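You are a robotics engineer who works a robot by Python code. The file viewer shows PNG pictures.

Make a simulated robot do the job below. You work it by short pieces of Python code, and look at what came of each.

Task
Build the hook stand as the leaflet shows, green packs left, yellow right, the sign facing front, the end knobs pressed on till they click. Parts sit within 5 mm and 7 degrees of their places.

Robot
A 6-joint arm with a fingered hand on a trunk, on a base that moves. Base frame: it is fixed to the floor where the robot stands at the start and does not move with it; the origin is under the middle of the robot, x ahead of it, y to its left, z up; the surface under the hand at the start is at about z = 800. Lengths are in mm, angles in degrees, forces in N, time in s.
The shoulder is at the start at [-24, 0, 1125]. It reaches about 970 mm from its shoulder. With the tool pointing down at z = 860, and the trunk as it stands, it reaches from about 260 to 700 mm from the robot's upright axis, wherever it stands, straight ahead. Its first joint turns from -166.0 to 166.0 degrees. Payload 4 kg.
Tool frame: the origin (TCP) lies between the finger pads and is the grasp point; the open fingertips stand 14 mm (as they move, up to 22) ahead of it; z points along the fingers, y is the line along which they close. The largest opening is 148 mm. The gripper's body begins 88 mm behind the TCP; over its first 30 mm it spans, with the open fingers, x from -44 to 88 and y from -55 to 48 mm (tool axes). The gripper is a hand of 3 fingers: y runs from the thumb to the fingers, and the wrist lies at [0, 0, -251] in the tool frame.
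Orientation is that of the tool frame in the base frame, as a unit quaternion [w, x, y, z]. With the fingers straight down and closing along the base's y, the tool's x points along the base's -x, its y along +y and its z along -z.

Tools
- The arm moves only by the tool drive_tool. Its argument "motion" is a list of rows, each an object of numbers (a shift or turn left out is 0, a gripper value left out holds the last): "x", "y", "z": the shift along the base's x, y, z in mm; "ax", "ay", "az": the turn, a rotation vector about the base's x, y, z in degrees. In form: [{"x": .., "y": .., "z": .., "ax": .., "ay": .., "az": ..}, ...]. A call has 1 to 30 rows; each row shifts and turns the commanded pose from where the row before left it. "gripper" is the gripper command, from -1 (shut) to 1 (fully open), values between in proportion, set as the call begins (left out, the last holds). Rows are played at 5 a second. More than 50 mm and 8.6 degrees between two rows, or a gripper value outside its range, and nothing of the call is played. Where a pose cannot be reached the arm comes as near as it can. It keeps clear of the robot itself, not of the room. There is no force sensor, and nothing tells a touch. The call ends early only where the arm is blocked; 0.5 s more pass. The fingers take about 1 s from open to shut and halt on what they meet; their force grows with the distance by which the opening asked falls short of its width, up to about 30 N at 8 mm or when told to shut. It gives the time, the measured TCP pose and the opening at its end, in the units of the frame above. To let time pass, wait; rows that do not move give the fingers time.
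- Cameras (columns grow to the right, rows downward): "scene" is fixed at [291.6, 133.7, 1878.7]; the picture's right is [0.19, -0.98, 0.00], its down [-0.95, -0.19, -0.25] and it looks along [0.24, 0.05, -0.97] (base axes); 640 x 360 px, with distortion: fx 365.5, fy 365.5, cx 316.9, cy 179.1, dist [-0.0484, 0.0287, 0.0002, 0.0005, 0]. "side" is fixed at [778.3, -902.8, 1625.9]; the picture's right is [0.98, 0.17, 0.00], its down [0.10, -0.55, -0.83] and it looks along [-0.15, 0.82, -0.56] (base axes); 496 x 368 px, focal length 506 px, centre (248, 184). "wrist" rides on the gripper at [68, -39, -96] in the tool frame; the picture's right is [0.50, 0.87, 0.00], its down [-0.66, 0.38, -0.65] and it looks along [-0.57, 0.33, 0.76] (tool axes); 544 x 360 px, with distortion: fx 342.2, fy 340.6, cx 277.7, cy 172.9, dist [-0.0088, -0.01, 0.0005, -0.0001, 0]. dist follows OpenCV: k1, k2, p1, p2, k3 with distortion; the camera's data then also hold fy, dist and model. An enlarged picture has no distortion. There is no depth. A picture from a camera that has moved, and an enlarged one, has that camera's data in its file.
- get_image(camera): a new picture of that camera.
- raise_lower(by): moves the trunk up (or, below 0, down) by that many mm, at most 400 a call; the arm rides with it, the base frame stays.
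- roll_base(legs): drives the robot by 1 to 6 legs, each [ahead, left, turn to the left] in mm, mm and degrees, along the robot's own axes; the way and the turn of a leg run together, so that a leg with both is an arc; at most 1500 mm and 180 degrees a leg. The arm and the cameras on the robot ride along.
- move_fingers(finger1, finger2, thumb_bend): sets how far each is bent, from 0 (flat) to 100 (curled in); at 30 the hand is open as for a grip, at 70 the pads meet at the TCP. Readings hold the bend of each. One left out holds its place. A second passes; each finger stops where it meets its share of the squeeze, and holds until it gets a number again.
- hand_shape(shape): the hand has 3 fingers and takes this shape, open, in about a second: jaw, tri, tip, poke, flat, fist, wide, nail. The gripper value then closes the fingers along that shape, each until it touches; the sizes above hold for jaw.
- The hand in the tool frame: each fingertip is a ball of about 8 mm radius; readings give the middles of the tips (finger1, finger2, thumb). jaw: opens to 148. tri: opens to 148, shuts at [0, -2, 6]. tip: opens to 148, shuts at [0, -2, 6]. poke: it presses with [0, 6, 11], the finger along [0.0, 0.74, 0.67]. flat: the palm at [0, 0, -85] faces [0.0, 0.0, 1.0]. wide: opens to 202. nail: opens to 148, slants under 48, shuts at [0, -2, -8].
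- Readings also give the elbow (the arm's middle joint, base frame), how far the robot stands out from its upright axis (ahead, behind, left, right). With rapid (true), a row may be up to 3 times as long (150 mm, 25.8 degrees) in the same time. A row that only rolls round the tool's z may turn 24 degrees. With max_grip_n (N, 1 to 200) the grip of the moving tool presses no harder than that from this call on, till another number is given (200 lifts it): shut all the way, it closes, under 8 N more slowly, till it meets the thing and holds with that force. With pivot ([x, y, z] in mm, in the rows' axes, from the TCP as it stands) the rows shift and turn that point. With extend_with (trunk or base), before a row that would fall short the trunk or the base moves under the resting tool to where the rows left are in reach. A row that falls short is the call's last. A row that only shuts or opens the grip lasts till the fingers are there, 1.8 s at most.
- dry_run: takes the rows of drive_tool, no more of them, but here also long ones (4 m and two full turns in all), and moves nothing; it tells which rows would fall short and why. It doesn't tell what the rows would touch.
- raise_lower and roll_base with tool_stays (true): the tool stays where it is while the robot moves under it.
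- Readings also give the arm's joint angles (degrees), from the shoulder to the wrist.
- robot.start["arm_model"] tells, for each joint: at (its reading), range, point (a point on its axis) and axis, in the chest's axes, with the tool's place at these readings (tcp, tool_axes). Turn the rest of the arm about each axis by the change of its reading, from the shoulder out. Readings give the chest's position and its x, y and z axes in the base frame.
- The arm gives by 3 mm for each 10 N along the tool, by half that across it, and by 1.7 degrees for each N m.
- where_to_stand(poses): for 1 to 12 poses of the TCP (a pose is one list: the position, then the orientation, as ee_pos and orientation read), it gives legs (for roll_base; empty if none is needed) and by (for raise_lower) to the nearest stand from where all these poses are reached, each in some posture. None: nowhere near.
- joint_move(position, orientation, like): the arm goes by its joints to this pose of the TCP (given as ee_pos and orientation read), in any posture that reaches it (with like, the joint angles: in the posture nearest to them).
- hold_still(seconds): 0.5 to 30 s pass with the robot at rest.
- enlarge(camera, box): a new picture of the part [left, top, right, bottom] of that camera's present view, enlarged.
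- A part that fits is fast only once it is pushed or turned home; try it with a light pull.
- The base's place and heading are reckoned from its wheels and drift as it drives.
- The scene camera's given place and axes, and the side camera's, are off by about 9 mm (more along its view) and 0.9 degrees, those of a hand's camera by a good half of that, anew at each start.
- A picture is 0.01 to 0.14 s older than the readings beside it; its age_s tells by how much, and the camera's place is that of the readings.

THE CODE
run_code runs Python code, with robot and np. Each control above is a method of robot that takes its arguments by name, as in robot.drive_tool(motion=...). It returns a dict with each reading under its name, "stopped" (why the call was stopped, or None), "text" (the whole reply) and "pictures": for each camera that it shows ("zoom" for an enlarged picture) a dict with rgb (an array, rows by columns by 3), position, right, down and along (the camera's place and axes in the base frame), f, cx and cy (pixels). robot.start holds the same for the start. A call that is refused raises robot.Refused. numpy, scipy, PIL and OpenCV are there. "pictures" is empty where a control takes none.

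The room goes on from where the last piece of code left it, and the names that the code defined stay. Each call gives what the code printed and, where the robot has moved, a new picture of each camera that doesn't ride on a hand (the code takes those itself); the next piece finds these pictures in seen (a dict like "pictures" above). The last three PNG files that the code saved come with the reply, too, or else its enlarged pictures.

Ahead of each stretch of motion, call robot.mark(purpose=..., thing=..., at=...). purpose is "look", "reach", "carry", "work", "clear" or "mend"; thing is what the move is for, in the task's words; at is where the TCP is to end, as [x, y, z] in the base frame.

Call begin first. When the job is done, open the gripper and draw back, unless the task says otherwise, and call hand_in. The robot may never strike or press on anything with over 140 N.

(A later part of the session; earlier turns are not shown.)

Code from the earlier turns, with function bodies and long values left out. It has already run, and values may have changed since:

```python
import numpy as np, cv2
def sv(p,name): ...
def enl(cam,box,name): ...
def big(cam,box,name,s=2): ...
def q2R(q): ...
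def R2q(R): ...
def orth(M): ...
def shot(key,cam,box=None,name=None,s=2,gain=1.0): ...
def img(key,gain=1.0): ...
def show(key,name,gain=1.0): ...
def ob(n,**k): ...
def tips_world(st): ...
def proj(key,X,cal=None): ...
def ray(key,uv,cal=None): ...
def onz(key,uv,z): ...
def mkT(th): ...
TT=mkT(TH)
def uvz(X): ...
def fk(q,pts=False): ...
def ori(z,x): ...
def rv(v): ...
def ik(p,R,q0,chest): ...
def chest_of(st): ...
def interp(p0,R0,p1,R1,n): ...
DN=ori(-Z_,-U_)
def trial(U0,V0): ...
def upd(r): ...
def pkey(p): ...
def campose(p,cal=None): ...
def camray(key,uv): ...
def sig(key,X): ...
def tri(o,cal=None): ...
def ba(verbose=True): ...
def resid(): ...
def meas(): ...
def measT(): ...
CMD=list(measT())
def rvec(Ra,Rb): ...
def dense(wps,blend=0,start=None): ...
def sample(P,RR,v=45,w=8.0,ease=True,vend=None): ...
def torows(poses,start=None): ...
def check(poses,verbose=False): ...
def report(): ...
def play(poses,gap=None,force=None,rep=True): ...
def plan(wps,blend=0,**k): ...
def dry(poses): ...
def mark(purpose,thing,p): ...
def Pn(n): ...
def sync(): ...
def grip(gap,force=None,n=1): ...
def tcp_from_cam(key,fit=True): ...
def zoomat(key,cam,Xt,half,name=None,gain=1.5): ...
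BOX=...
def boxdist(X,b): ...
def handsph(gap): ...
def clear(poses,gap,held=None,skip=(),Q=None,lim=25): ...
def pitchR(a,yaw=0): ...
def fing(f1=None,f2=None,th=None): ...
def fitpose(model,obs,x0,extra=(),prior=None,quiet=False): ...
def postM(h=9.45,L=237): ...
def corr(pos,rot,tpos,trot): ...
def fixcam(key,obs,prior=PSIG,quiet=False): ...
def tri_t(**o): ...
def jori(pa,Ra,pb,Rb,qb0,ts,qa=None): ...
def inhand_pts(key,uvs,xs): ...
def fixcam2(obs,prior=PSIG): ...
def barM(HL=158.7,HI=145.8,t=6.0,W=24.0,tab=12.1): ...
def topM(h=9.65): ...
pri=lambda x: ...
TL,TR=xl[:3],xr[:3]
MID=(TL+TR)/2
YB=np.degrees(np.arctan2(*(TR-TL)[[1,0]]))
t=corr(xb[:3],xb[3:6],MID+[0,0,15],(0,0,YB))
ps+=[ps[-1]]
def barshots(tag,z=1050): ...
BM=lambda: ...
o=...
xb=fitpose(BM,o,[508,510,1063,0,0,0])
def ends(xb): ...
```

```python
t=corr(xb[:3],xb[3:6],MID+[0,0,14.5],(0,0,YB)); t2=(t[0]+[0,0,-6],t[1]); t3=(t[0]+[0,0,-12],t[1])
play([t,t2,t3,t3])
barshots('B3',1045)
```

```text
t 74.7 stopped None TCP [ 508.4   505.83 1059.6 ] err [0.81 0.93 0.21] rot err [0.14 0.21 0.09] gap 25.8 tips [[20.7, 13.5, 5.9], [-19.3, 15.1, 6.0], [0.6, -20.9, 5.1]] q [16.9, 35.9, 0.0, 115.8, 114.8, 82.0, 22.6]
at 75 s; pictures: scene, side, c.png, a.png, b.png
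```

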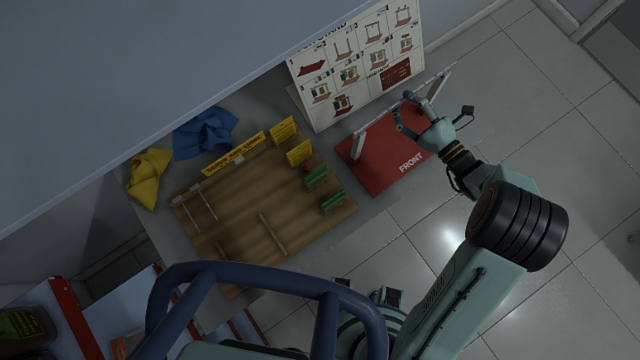

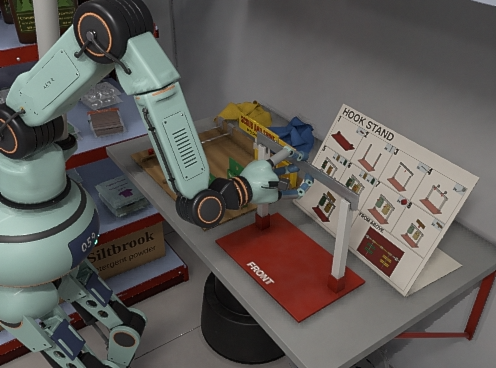

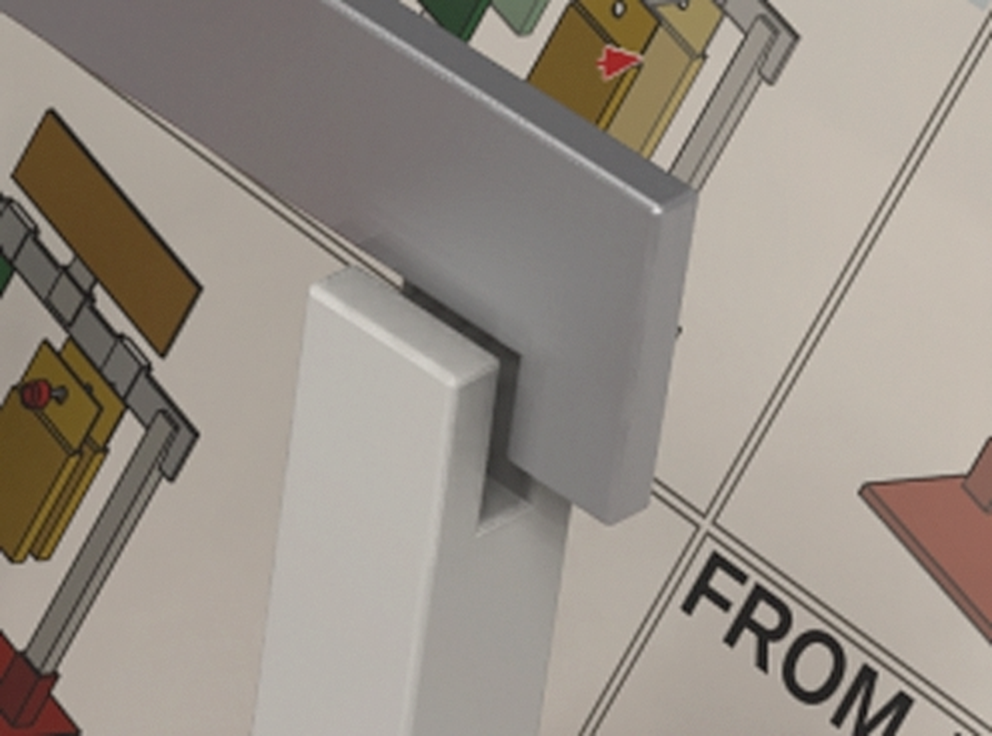

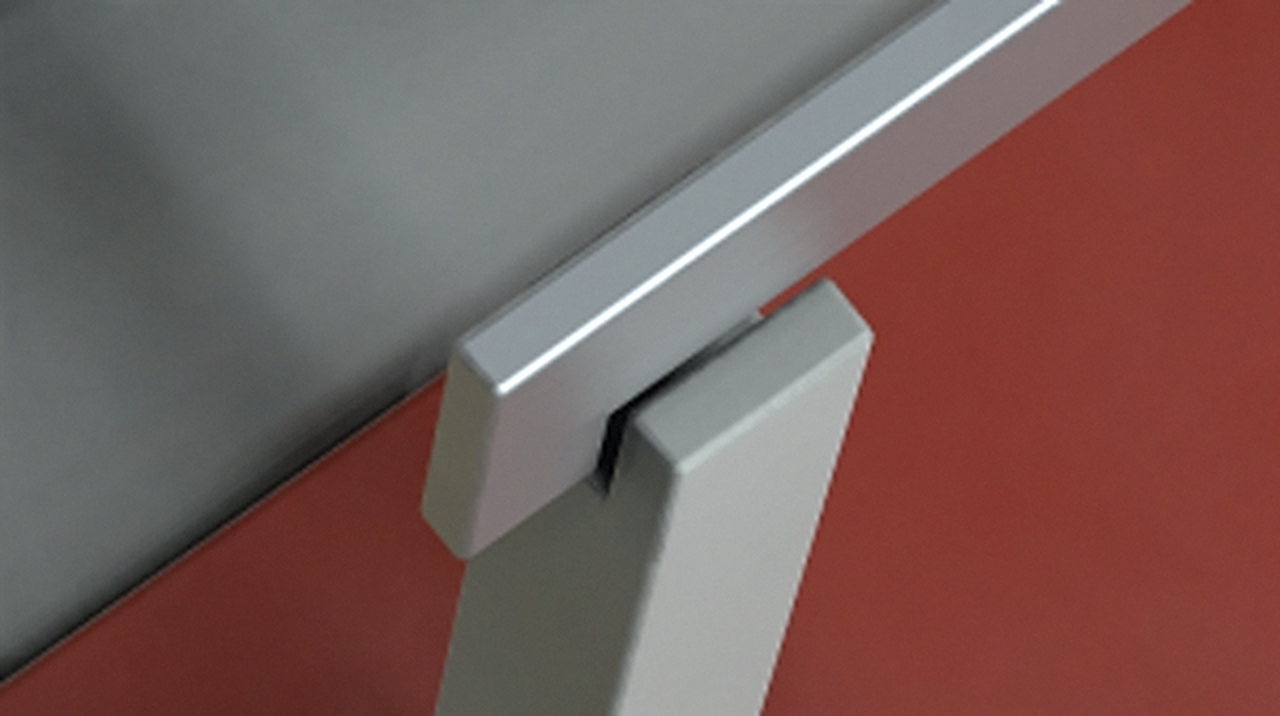

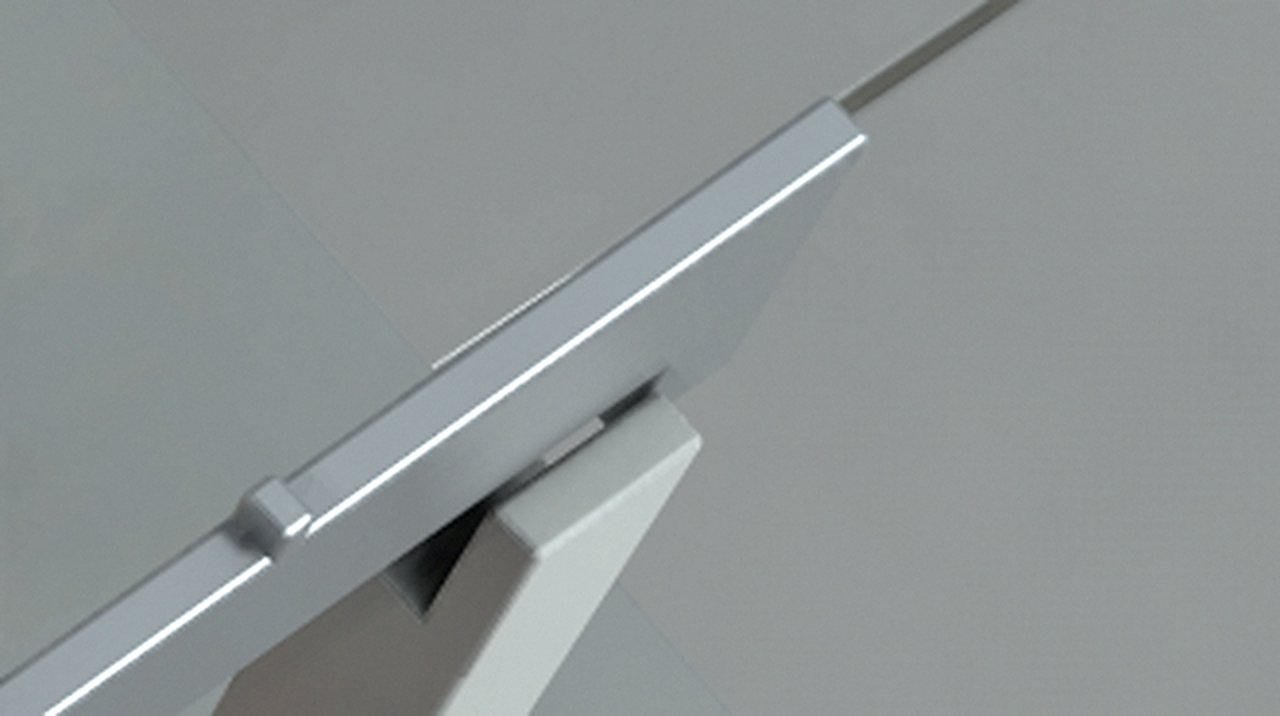

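```python
zoomat('B3sL','side',(366,508,1050),22,'a.png',gain=1.2)
shot('B3w','wrist',[125,275,265,360],'b.png',gain=1.5)
```

```text
at 75 s; pictures: a.png, b.png
```

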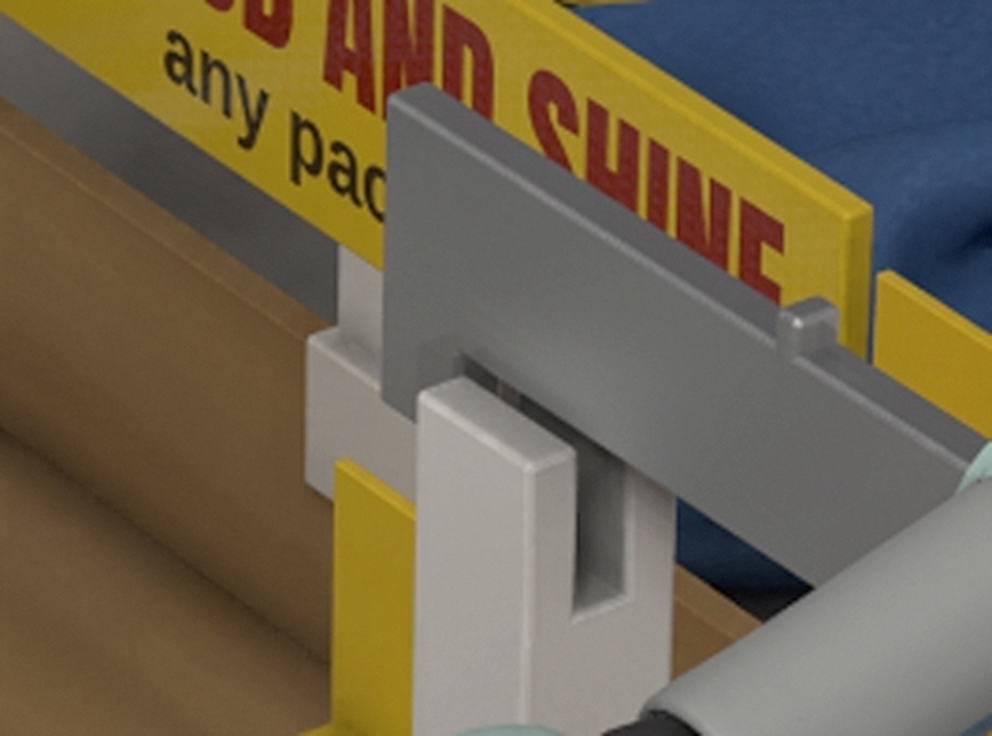

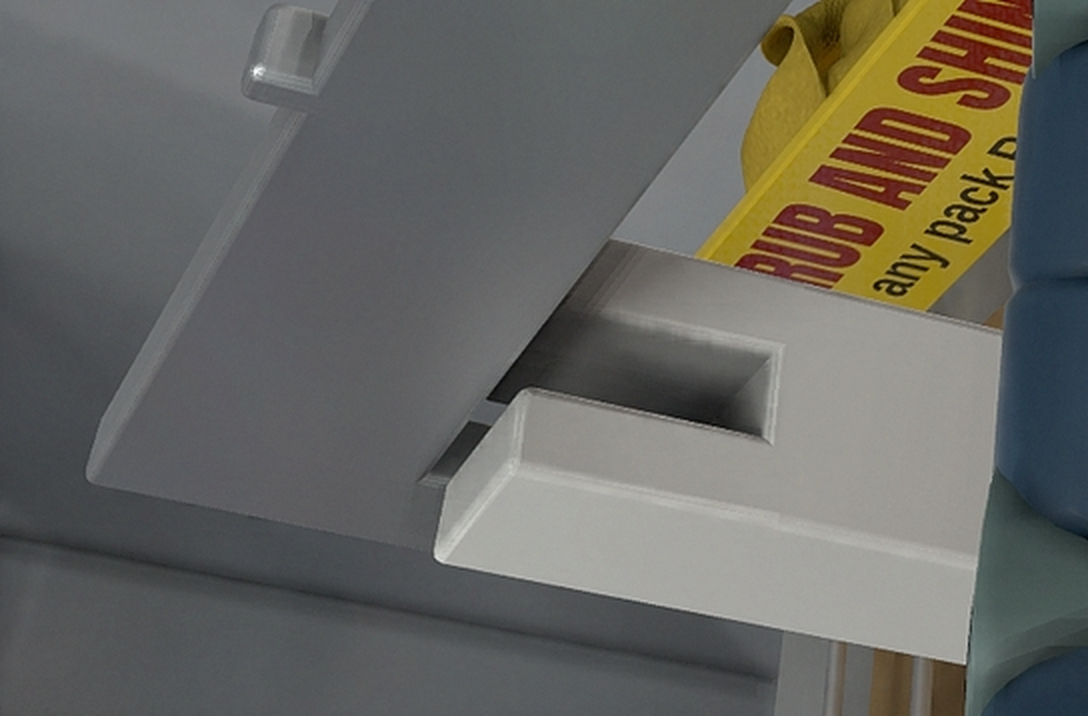

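```python
o=[('B3sL','LtF',(387,98)),('B3sL','LtB',(428,80)),('B3sL','LbF',(381,402)),('B3sL','LcF',(459,351)),
('B3sR','RtF',(657,212)),('B3sR','RtB',(698,190)),('B3sR','RbF',(610,528)),('B3sR','RbB',(651,505)),('B3sR','RiF',(508,461)),('B3sR','RcF',(521,354)),
('B3cL','LtF',(501,394)),('B3cL','LtB',(454,345)),('B3cL','LbF',(464,561)),('B3cL','LbB',(419,512)),('B3cL','LcF',(610,413)),('B3cR','RtF',(868,139)),('B3cR','RtB',(830,95)),('B3cR','RcF',(666,368))]
xb=fitpose(BM,o,[508,510,1050,0,0,0]); ends(xb)
R=rv(xb[3:6]); eL=xb[:3]+R@np.array([-134.8,0,0])-TL; eR=xb[:3]+R@np.array([134.8,0,0])-TR
if max(abs(eL[1]),abs(eR[1]))<1.0:
    dv=-(eL[1]+eR[1])/2; du=-(eL[0]+eR[0])/2; c0=CMD[0].copy()
    play([(c0+[du*.7,dv*.7,-1.5],CMD[1]),(c0+[du*.7,dv*.7,-4.5],CMD[1]),(c0+[du*.7,dv*.7,-8.5],CMD[1])])
    barshots('B4',1042)
```

```text
pos [ 508.04  509.59 1050.05] rot [0.01 0.2  0.62] extra [] sd [0.05 0.05 0.07 0.16 0.03 0.02]
[('B3sL', 'LtF', [5.0, -2.0]), ('B3sL', 'LtB', [4.0, -6.0]), ('B3sL', 'LbF', [3.0, 1.0]), ('B3sL', 'LcF', [3.0, -1.0]), ('B3sR', 'RtF', [1.0, -2.0]), ('B3sR', 'RtB', [-0.0, -4.0]), ('B3sR', 'RbF', [1.0, 1.0]), ('B3sR', 'RbB', [1.0, -1.0]), ('B3sR', 'RiF', [3.0, 4.0]), ('B3sR', 'RcF', [1.0, -0.0]), ('B3cL', 'LtF', [3.0, -0.0]), ('B3cL', 'LtB', [0.0, 6.0]), ('B3cL', 'LbF', [1.0, 4.0]), ('B3cL', 'LbB', [-2.0, 8.0]), ('B3cL', 'LcF', [-2.0, 6.0]), ('B3cR', 'RtF', [-4.0, 4.0]), ('B3cR', 'RtB', [0.0, 5.0]), ('B3cR', 'RcF', [2.0, 5.0])]
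L bar edge - post top [-0.24 -0.23  1.97]
R bar edge - post top [-0.28  0.32  1.61]
t 75.7 stopped None TCP [ 509.11  505.67 1050.9 ] err [1.33 0.81 0.01] rot err [0.14 0.21 0.09] gap 25.8 tips [[20.7, 13.5, 5.9], [-18.7, 15.4, 4.8], [0.6, -20.9, 5.1]] q [17.0, 37.2, 0.0, 115.3, 114.9, 82.4, 21.9]
at 76 s; pictures: scene, side, c.png, a.png, b.png
```

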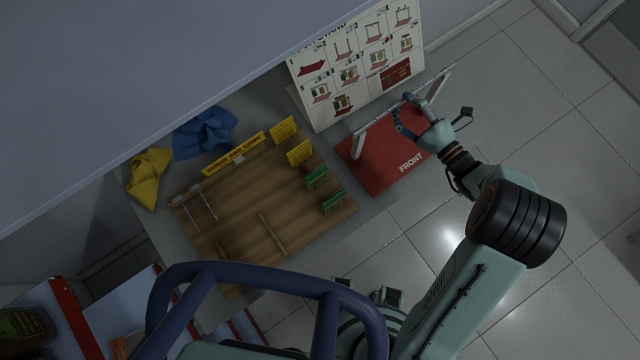

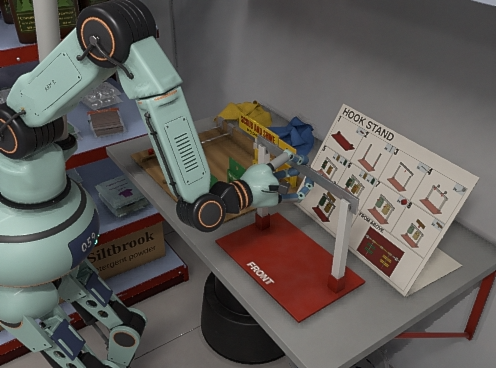

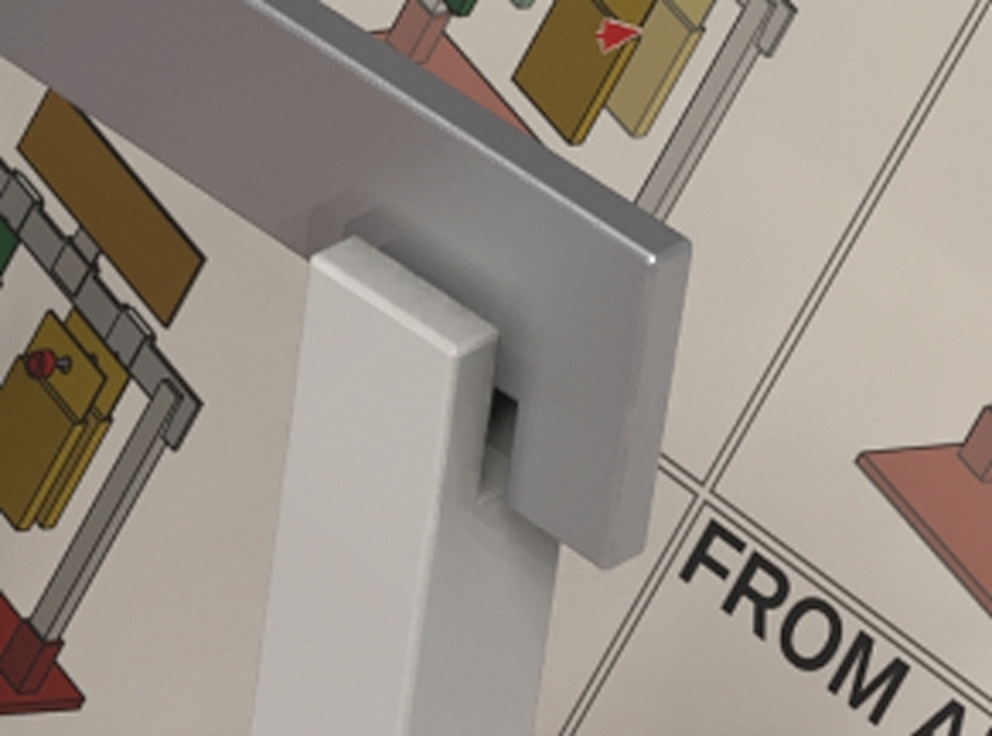

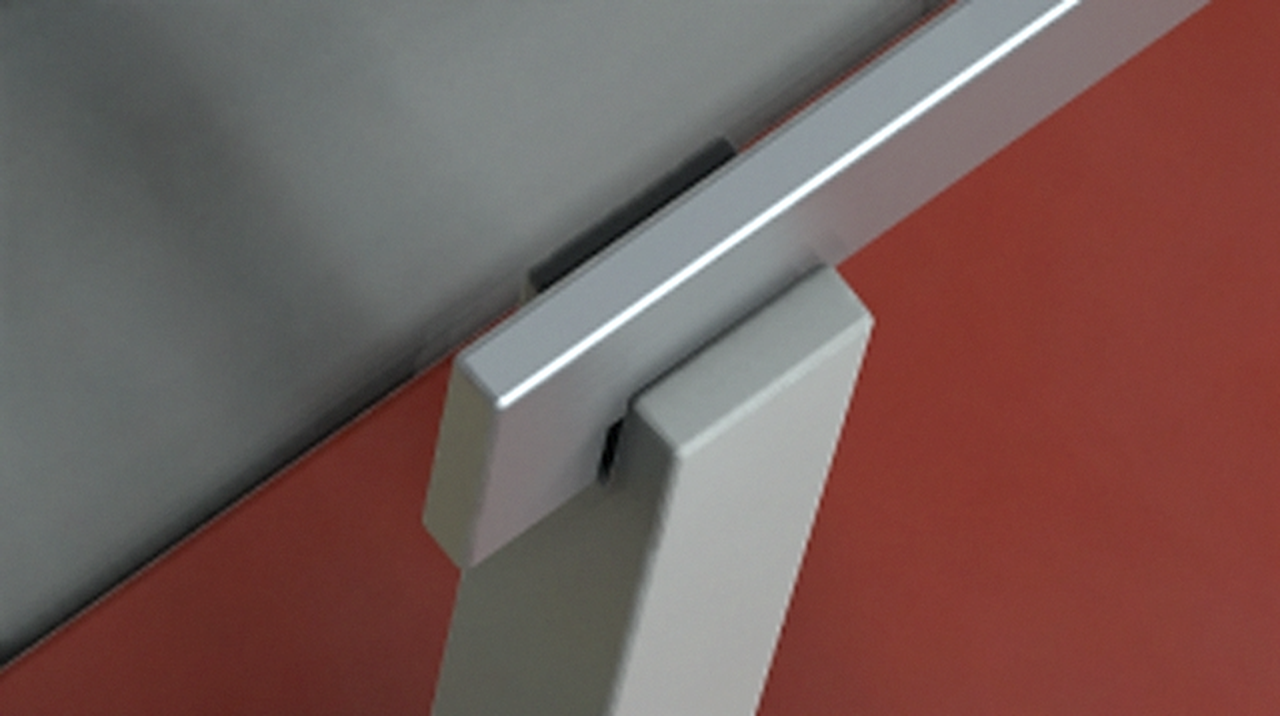

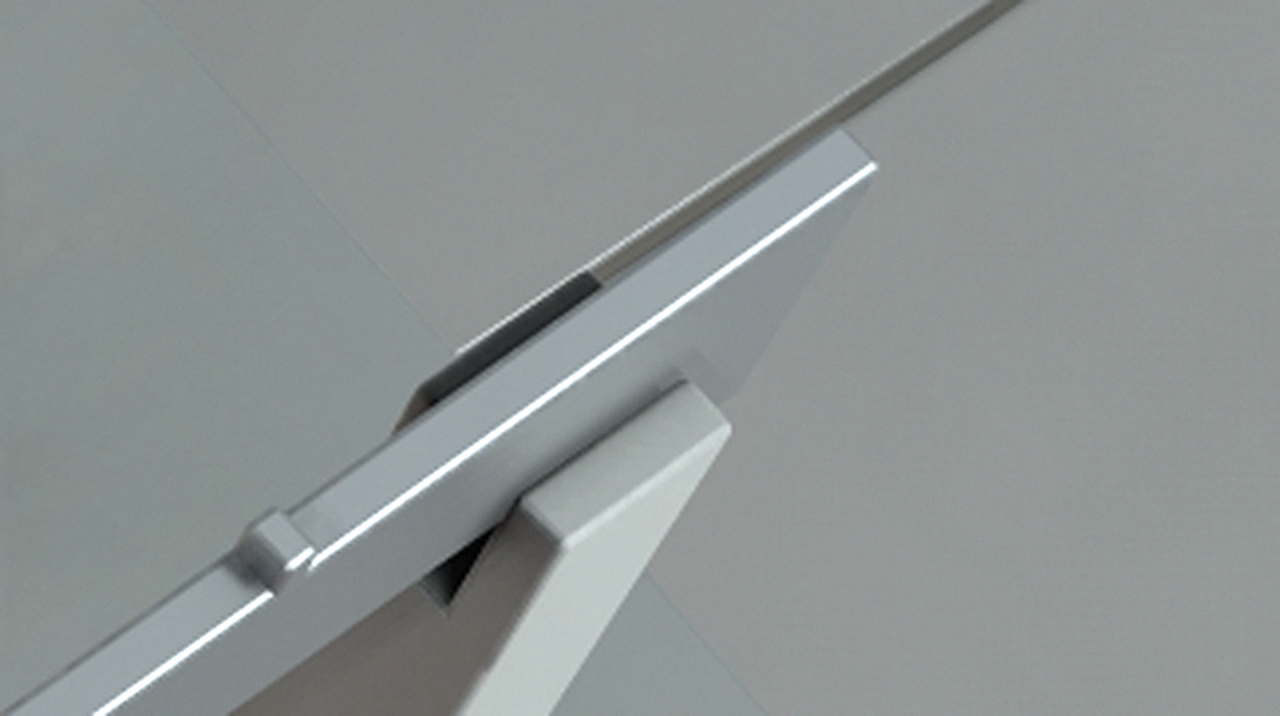

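```python
c0=CMD[0].copy(); mark('work','cross bar',c0+[0,0,-14])
play([(c0+[0,0,-5],CMD[1]),(c0+[0,0,-10],CMD[1]),(c0+[0,0,-13.5],CMD[1]),(c0+[0,0,-15.5],CMD[1]),(c0+[0,0,-14],CMD[1])])
mark('clear','cross bar',c0+[0,-45,-14])
grip(54)
barshots('B5',1036)
```

```text
t 76.9 stopped None TCP [ 508.34  506.18 1037.9 ] err [0.57 1.32 1.01] rot err [0.17 0.14 0.01] gap 25.8 tips [[21.4, 13.5, 5.6], [-18.7, 15.4, 4.8], [0.6, -20.9, 5.1]] q [16.8, 39.0, 0.0, 115.0, 115.2, 83.0, 20.5]
t 78.0 stopped None TCP [ 508.41  506.25 1037.7 ] err [0.64 1.39 0.81] rot err [-0.01  0.15 -0.06] gap 55.8 tips [[30.6, 18.3, 6.3], [-29.9, 18.4, 6.2], [-0.4, -35.4, 5.4]] q [16.8, 38.9, 0.0, 115.0, 115.2, 82.9, 20.5]
at 78 s; pictures: scene, side, c.png, a.png, b.png
```

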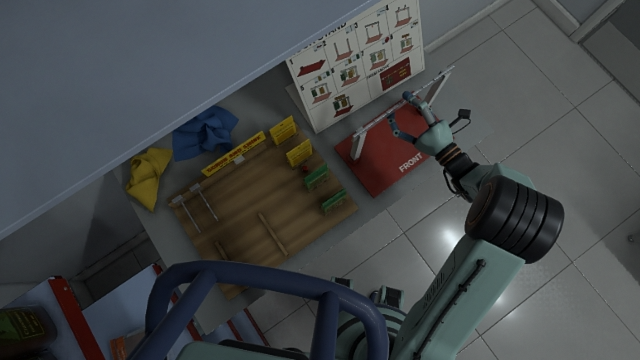

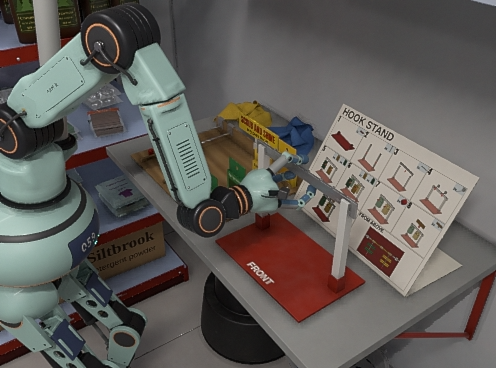

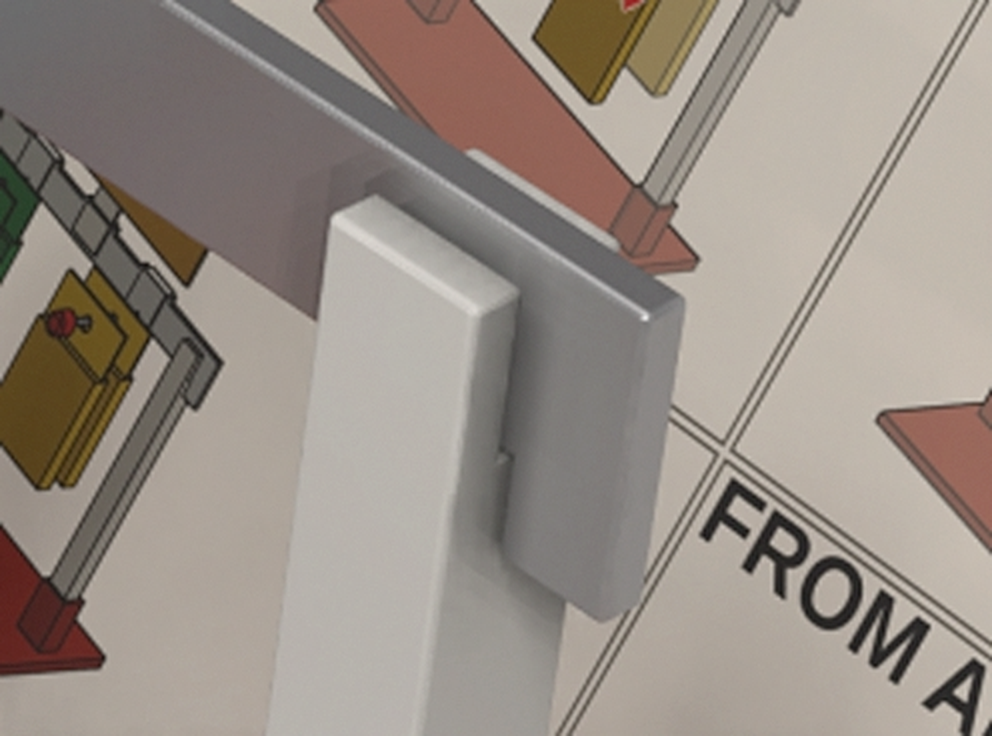

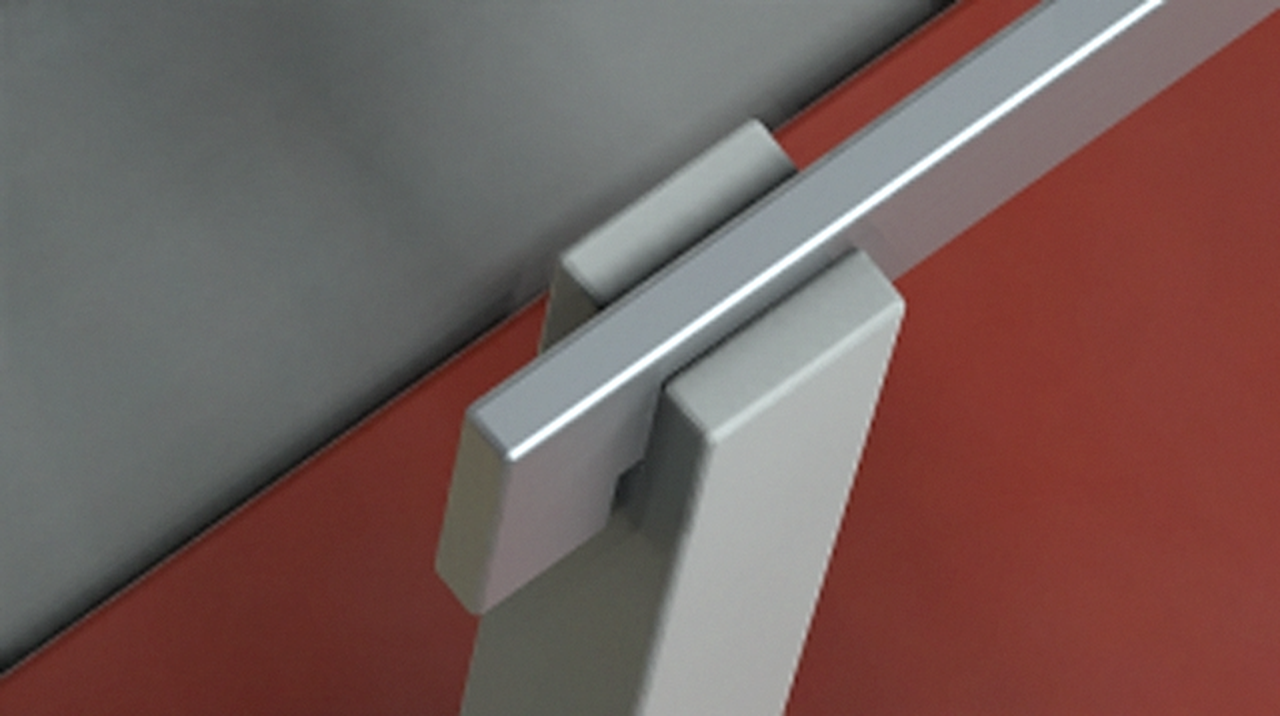

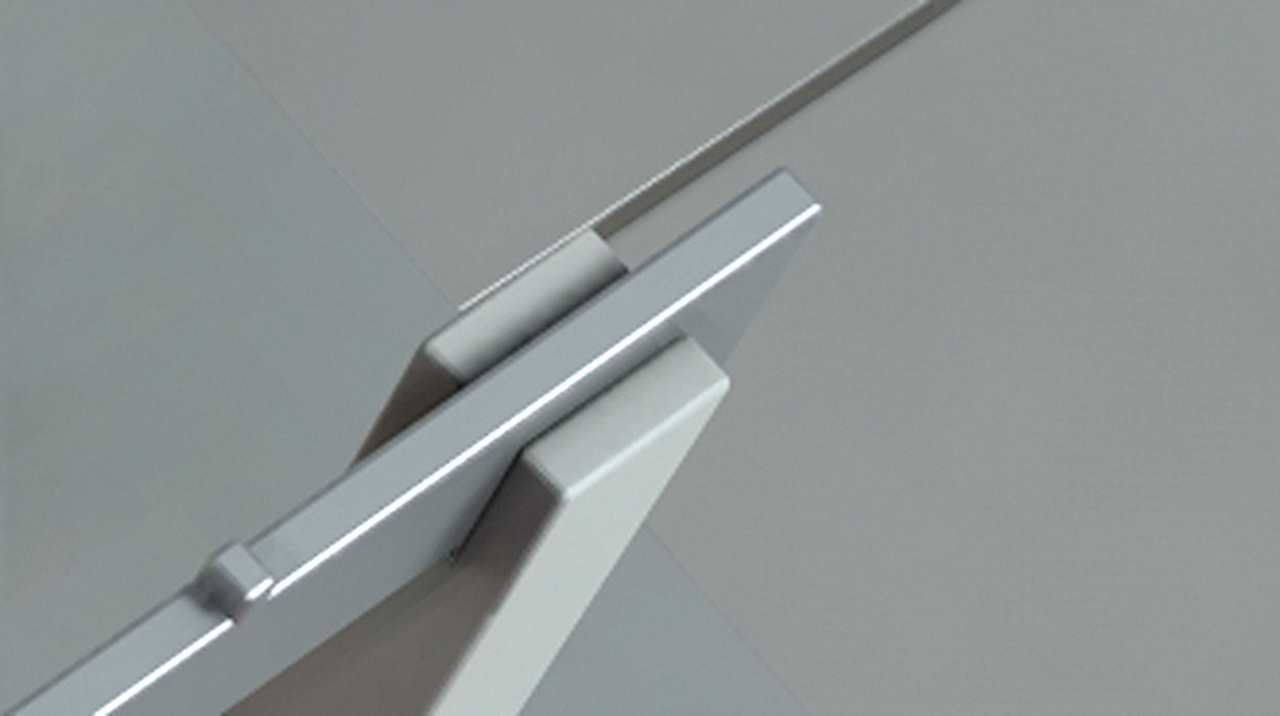

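```python
zoomat('B5sL','side',(366,508,1040),22,'a.png',gain=1.2)
zoomat('H0s','side',(-88,700,850),20,'b.png',gain=1.8)
zoomat('H0c','scene',(-88,695,850),22,'c.png',gain=2.0)
```

```text
at 78 s; pictures: a.png, b.png, c.png
```

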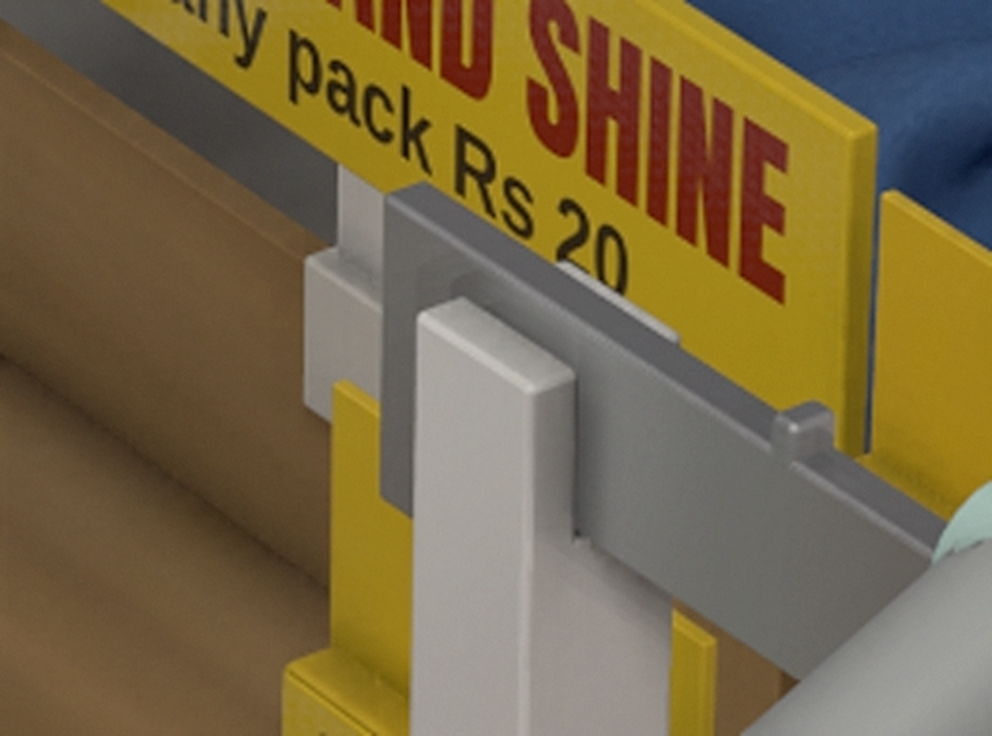

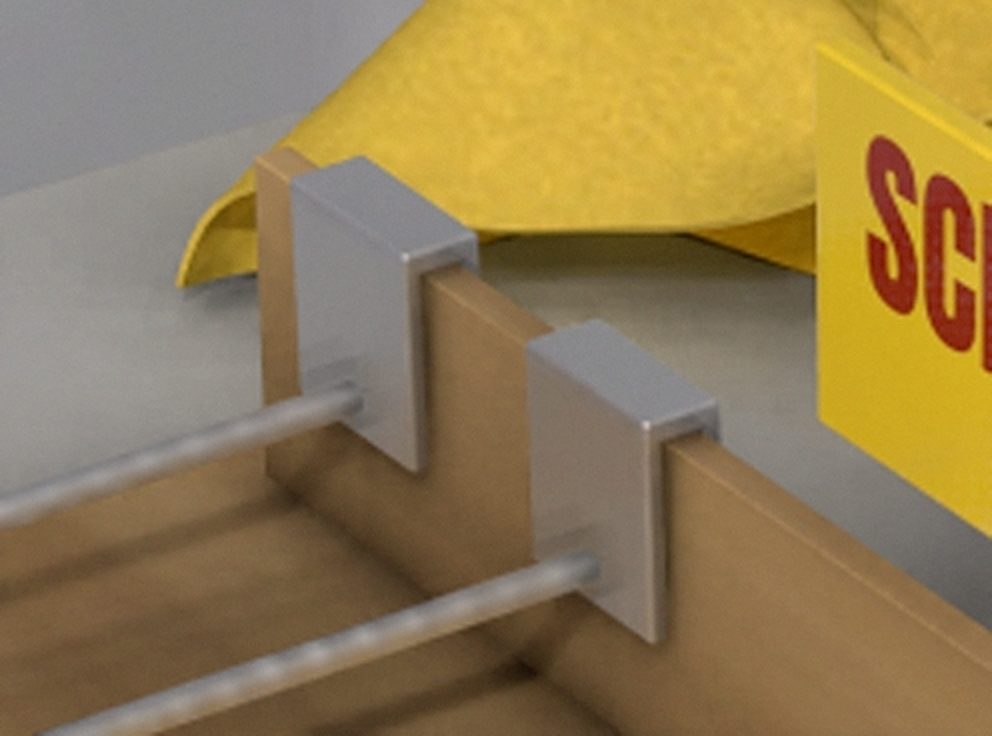

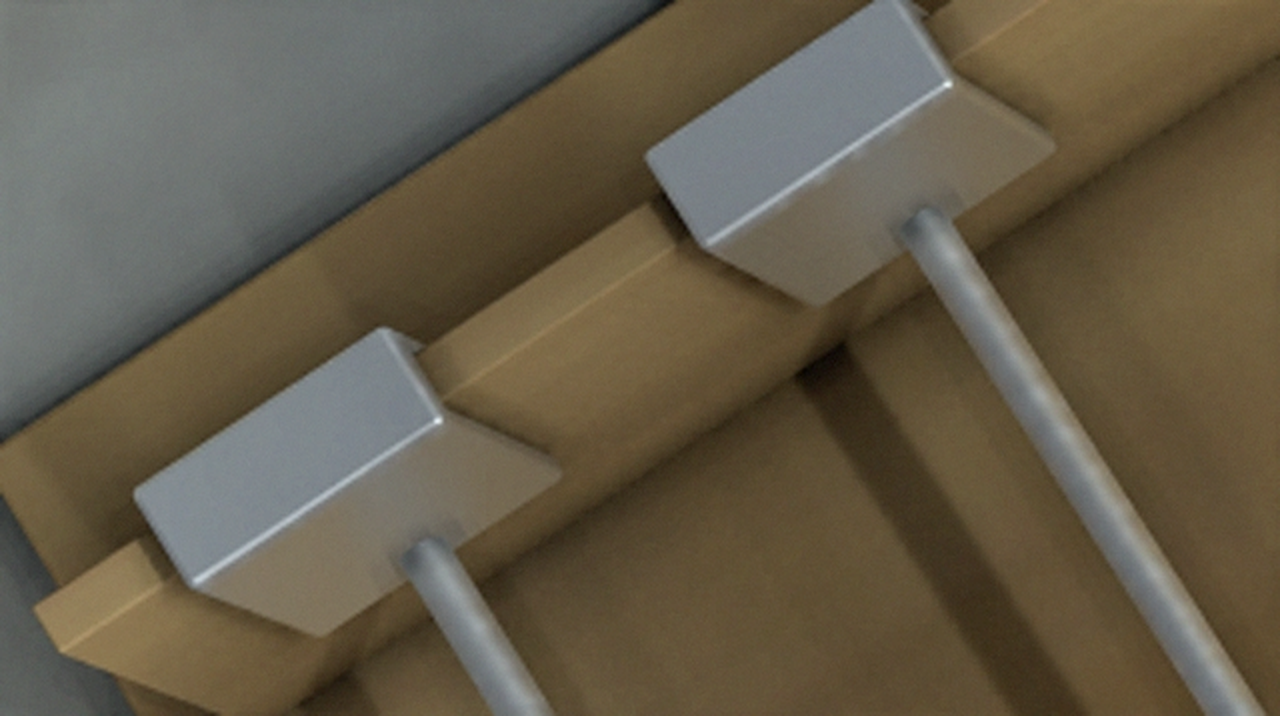

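```python
o=[('B5sL','LtF',(385,199)),('B5sL','LtB',(425,180)),('B5sL','LbF',(379,500)),('B5sR','RtF',(646,319)),('B5sR','RtB',(688,297)),('B5sR','RbF',(599,625)),('B5sR','RiF',(502,563)),
('B5cL','LtF',(512,461)),('B5cL','LtB',(467,411)),('B5cL','LbF',(477,618)),('B5cL','LbB',(434,570)),('B5cR','RtF',(824,208)),('B5cR','RtB',(784,165))]
xb=fitpose(BM,o,[508,510,1030,0,0,0]); XBAR=xb.copy()
def hookM(w=14.5,t=5.65,H=33.,zr=27.6,L=113.):
    M={a+b:(su*w,sv*t,0) for a,sv in (('F',-1),('B',1)) for b,su in (('L',-1),('R',1))}
    M.update(bL=(-w,-t,-H),bR=(w,-t,-H),root=(0,-t,-zr),tip=(0,-L,-zr)); return M
o2=[('H0s','FL',(526,346)),('H0s','FR',(647,426)),('H0s','BR',(718,402)),('H0s','BL',(596,318)),('H0s','bR',(653,643)),('H0c','FL',(706,248)),('H0c','FR',(950,84)),('H0c','BL',(644,156)),('H0c','bL',(815,307)),('H0c','bR',(1056,148)),
('C1','tip',(673,521)),('S1','tip',(764,176)),('W3','tip',(807,66)),('W13','tip',(311,186)),('W3','root',(792,297)),('H0c','root',(922,227))]
h2=fitpose(hookM,o2,[-59,701,861,0,0,0],[14.5,5.65,33,27.6,113])
HK=tuple(h2[6:]); HM=lambda:hookM(*HK)
o1=[('H0s','FL',(289,181)),('H0s','FR',(406,258)),('H0s','BR',(476,233)),('H0s','BL',(360,154)),('H0s','bR',(414,473)),('H0c','FL',(194,586)),('H0c','FR',(441,421)),('H0c','BL',(132,494)),('H0c','BR',(384,326)),('H0c','bL',(319,637)),('H0c','bR',(565,469)),('C1','tip',(470,659)),('S1','tip',(672,103)),('W9','tip',(176,310))]
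h1=fitpose(HM,o1,[-119,702,861,0,0,0])
BOX['xbar']=((348,505,1016),(669,514,1057))
RH2=rv((0,0,h2[5]))@DN; tcpH=h2[:3]+[0,4.5,-8+6.3]; print(tcpH)
pa=CMD[0]+[-5,-50,0]; pb=tcpH+[0,0,45]
mid=jori(pa,CMD[1],pb,RH2,[-62,60,0,55,-8,62,20],[.15,.3,.45,.6,.8]); print([m[0].round(0) for m in mid])
wp=[(pa,CMD[1])]+[(np.array(p,float),m[1]) for m,p in zip(mid,((400,425,1070),(290,450,1070),(180,500,1050),(90,570,1020),(-10,660,980)))]+[(pb+[0,0,30],RH2),(pb,RH2)]
ps=plan(wp,blend=25,w=8.4,v=48,vend=[0.55,0.25,0.08]); Q=check(ps); clear(ps,54,None,Q=Q,lim=35); dry(ps)
```

```text
pos [ 508.13  509.38 1029.35] rot [-0.09 -0.01  0.51] extra [] sd [0.05 0.06 0.08 0.18 0.03 0.02]
[('B5sL', 'LtF', [5.0, -1.0]), ('B5sL', 'LtB', [3.0, -6.0]), ('B5sL', 'LbF', [4.0, 1.0]), ('B5sR', 'RtF', [1.0, -3.0]), ('B5sR', 'RtB', [1.0, -5.0]), ('B5sR', 'RbF', [-1.0, -0.0]), ('B5sR', 'RiF', [4.0, 7.0]), ('B5cL', 'LtF', [3.0, 1.0]), ('B5cL', 'LtB', [1.0, 4.0]), ('B5cL', 'LbF', [-1.0, 3.0]), ('B5cL', 'LbB', [-2.0, 7.0]), ('B5cR', 'RtF', [-1.0, 2.0]), ('B5cR', 'RtB', [0.0, 3.0])]
pos [-59.8  702.38 861.48] rot [ 0.57 -0.02 -0.19] extra [ 14.57   5.78  32.54  27.93 113.62] sd [0.1  0.1  0.15 0.17 0.23 0.14 0.07 0.07 0.25 0.32 0.15]
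[('H0s', 'FL', [-1.0, 3.0]), ('H0s', 'FR', [0.0, 1.0]), ('H0s', 'BR', [-1.0, 0.0]), ('H0s', 'BL', [-2.0, -2.0]), ('H0s', 'bR', [0.0, 2.0]), ('H0c', 'FL', [2.0, -1.0]), ('H0c', 'FR', [-1.0, 0.0]), ('H0c', 'BL', [-2.0, -1.0]), ('H0c', 'bL', [-2.0, -3.0]), ('H0c', 'bR', [0.0, -2.0]), ('C1', 'tip', [-1.0, -1.0]), ('S1', 'tip', [1.0, 1.0]), ('W3', 'tip', [-0.0, -0.0]), ('W13', 'tip', [1.0, 1.0]), ('W3', 'root', [0.0, 2.0]), ('H0c', 'root', [1.0, 6.0])]
pos [-119.39  702.8   861.85] rot [ 0.8  -0.24 -0.24] extra [] sd [0.09 0.08 0.14 0.13 0.22 0.14]
[('H0s', 'FL', [-2.0, 2.0]), ('H0s', 'FR', [1.0, 1.0]), ('H0s', 'BR', [-0.0, -1.0]), ('H0s', 'BL', [-2.0, -3.0]), ('H0s', 'bR', [-1.0, 4.0]), ('H0c', 'FL', [2.0, -1.0]), ('H0c', 'FR', [-1.0, 1.0]), ('H0c', 'BL', [-2.0, -0.0]), ('H0c', 'BR', [0.0, -2.0]), ('H0c', 'bL', [-2.0, 0.0]), ('H0c', 'bR', [2.0, -5.0]), ('C1', 'tip', [-2.0, -0.0]), ('S1', 'tip', [1.0, -1.0]), ('W9', 'tip', [1.0, 0.0])]
[-59.8  706.88 859.78]
qa [ 22.  38.   0. 120. 110.  86.  18.] qb [-62.  57.   0.  55.  -7.  64.  19.] 0.0
[array([ 384.,  533., 1010.]), array([271., 568., 976.]), array([182., 579., 938.]), array([117., 592., 905.]), array([ 43., 637., 882.])]
rows 27 ik err 0.0 end q [-62.  57.   0.  55.  -7.  64.  19.] max dq [6. 4. 0. 7. 9. 4. 2.] min|q6| 64.0
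clearance (mm,row) {('hand', 'xbar'): (6, 0), ('hand', 'postL'): (20, 8), ('hand', 'sign'): (0, 22), ('hand', 'rail'): (32, 26)}
every row is in reach
fingertips at the last pose, as now bent (base frame): [[436.0, 587.0, 899.0], [479.0, 545.0, 899.0], [420.0, 528.0, 899.0]]
at 78 s; pictures: scene, side
```

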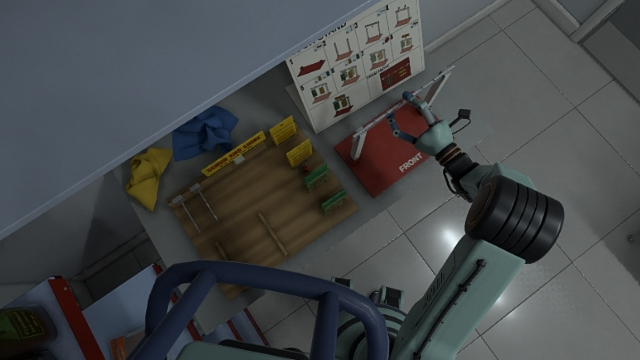

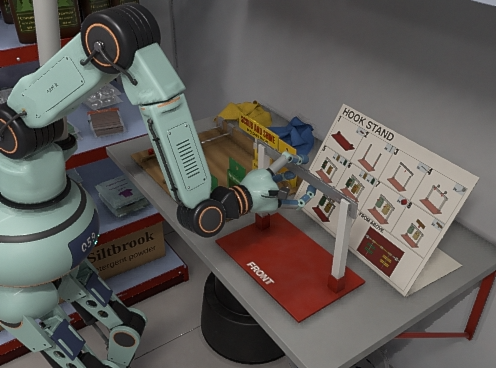

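```python
wp=[(pa,CMD[1])]+[(np.array(p,float),m[1]) for m,p in zip(mid,((400,415,1070),(285,440,1070),(170,495,1050),(70,570,1030),(-35,665,1000)))]+[(pb+[0,0,50],RH2),(pb,RH2)]
ps=plan(wp,blend=25,w=8.4,v=48,vend=[0.55,0.25,0.08]); Q=check(ps); clear(ps,54,None,Q=Q,lim=35)
d=robot.dry_run(motion=torows(ps[:30]))['text']; print(d)
if d.startswith('every row'):
    mark('reach','first hook',tcpH)
    play(ps)
    shot('W50','wrist',None,'a.png',gain=1.6)
```

```text
rows 28 ik err 0.0 end q [-62.  57.   0.  55.  -7.  64.  19.] max dq [6. 5. 0. 9. 9. 5. 3.] min|q6| 64.0
clearance (mm,row) {('hand', 'xbar'): (6, 0), ('hand', 'postL'): (30, 8), ('hand', 'sign'): (16, 27), ('hand', 'rail'): (32, 27)}
every row is in reach
fingertips at the last pose, as now bent (base frame): [[435.0, 587.0, 899.0], [478.0, 545.0, 899.0], [420.0, 528.0, 899.0]]
t 84.1 stopped None TCP [-59.29 708.41 903.8 ] err [ 0.51  1.53 -0.98] rot err [-0.3   0.13 -0.15] gap 55.1 tips [[30.8, 16.8, 6.1], [-29.9, 18.4, 6.2], [-0.4, -35.4, 5.4]] q [-62.0, 57.6, 0.0, 54.7, -7.3, 64.5, 18.8]
at 84 s; pictures: scene, side, a.png
```

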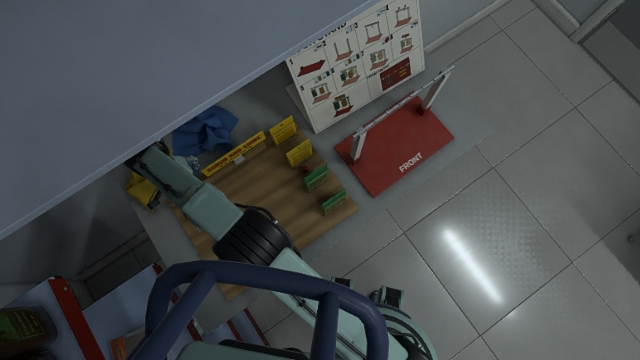

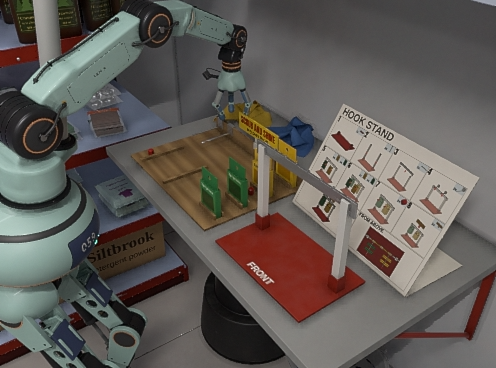

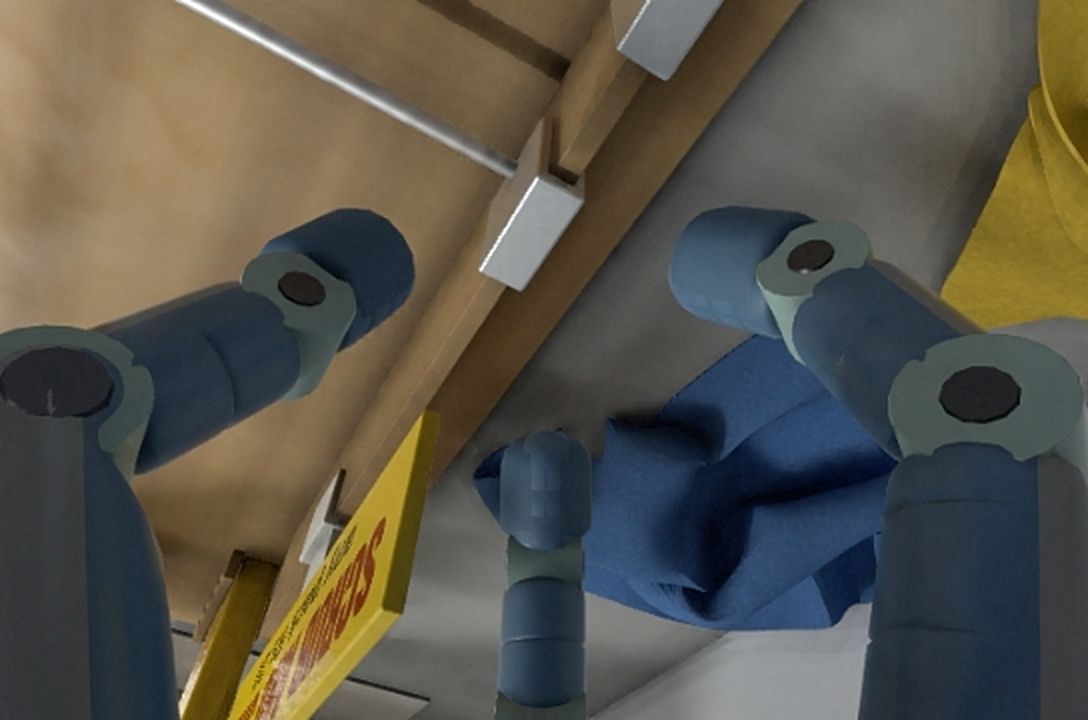

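```python
shot('W51','wrist',[195,50,345,150],'a.png',gain=1.7)
def mp(x,M,n): return x[:3]+rv(x[3:6])@np.array(M[n],float)
print([(n,proj('W51',TT@mp(h2,HM(),n)).round(0)) for n in ('FL','FR','BR','BL','bL','root')])
```

```text
[('FL', array([525., 240.])), ('FR', array([319., 586.])), ('BR', array([470., 658.])), ('BL', array([688., 328.])), ('bL', array([547.,  34.])), ('root', array([447., 228.]))]
at 84 s; pictures: a.png
```

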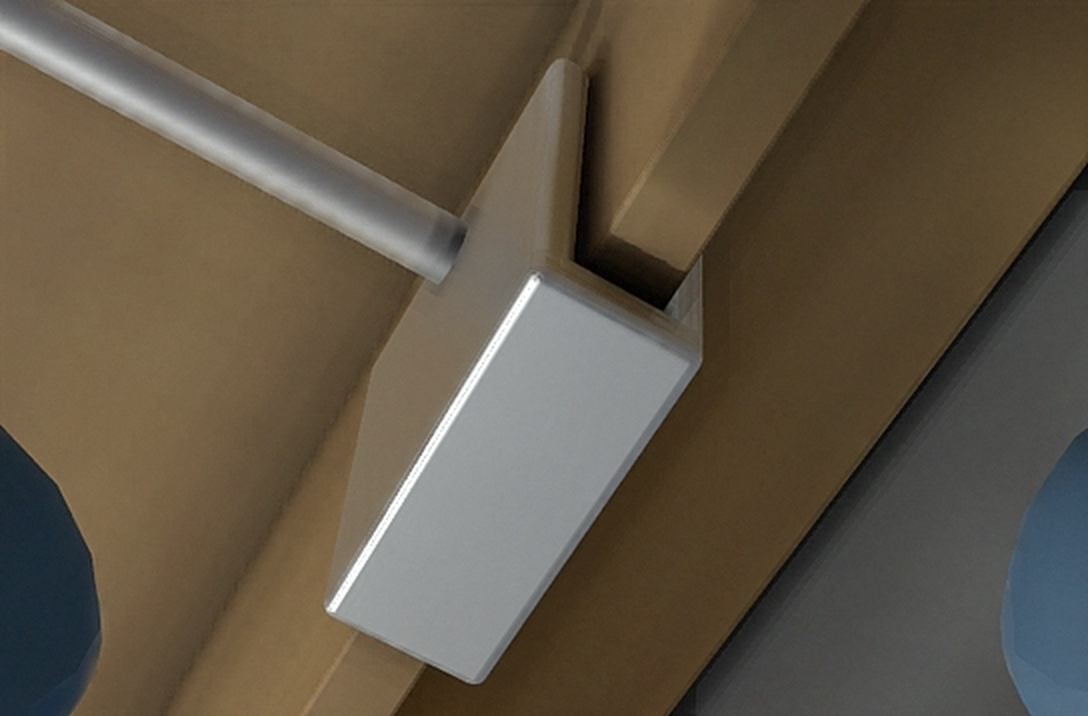

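```python
t=fixcam2([('W51',mp(h2,HM(),n),uv) for n,uv in (('FL',(535,274)),('FR',(325,613)),('BR',(479,688)),('BL',(703,363)),('bL',(556,57)),('root',(451,248)))]+[('W50',mp(h1,HM(),'FR'),(616,49)),('W50',mp(h1,HM(),'BR'),(666,81))])
off=t-CMD[0]; off[2]*=0.5
ps=plan([(tcpH-off,RH2)],v=22,vend=[0.55,0.25,0.08]); play(ps)
shot('W52','wrist',[195,110,365,222],'a.png',gain=1.7)
fing(67.5,67.5,67.5)
shot('W53','wrist',[195,110,365,222],'b.png',gain=1.7)
```

```text
camfix [-0.65 -1.97  0.93  0.02  0.01 -0.02] [[-0.3, 4.1], [-1.1, -1.6], [1.3, 1.9], [4.3, 5.5], [0.7, -1.2], [-4.1, -5.0], [-0.0, -0.7], [0.1, 0.2]]
TCP fit [-60.04 707.01 902.53] fit-CMD [-0.24  0.13 -2.26]
t 85.4 stopped None TCP [-58.47 707.12 859.9 ] err [ 1.09  0.37 -1.01] rot err [-0.51  0.04 -0.15] gap 55.1 tips [[30.8, 16.8, 6.1], [-29.9, 18.4, 6.2], [-0.4, -35.4, 5.4]] q [-61.4, 61.1, 0.0, 55.4, -7.5, 60.4, 18.9]
t 86.7 stopped None TCP [-58.62 706.98 860.2 ] err [ 0.94  0.23 -0.71] rot err [-0.3   0.13 -0.26] gap 13.0 tips [[13.5, 9.0, 6.9], [-15.6, 8.8, 7.9], [0.8, -15.4, 7.2]] q [-61.5, 61.0, 0.0, 55.6, -7.5, 60.3, 18.9]
bend [65.0, 64.0, 67.0]
at 87 s; pictures: scene, side, a.png, b.png
```

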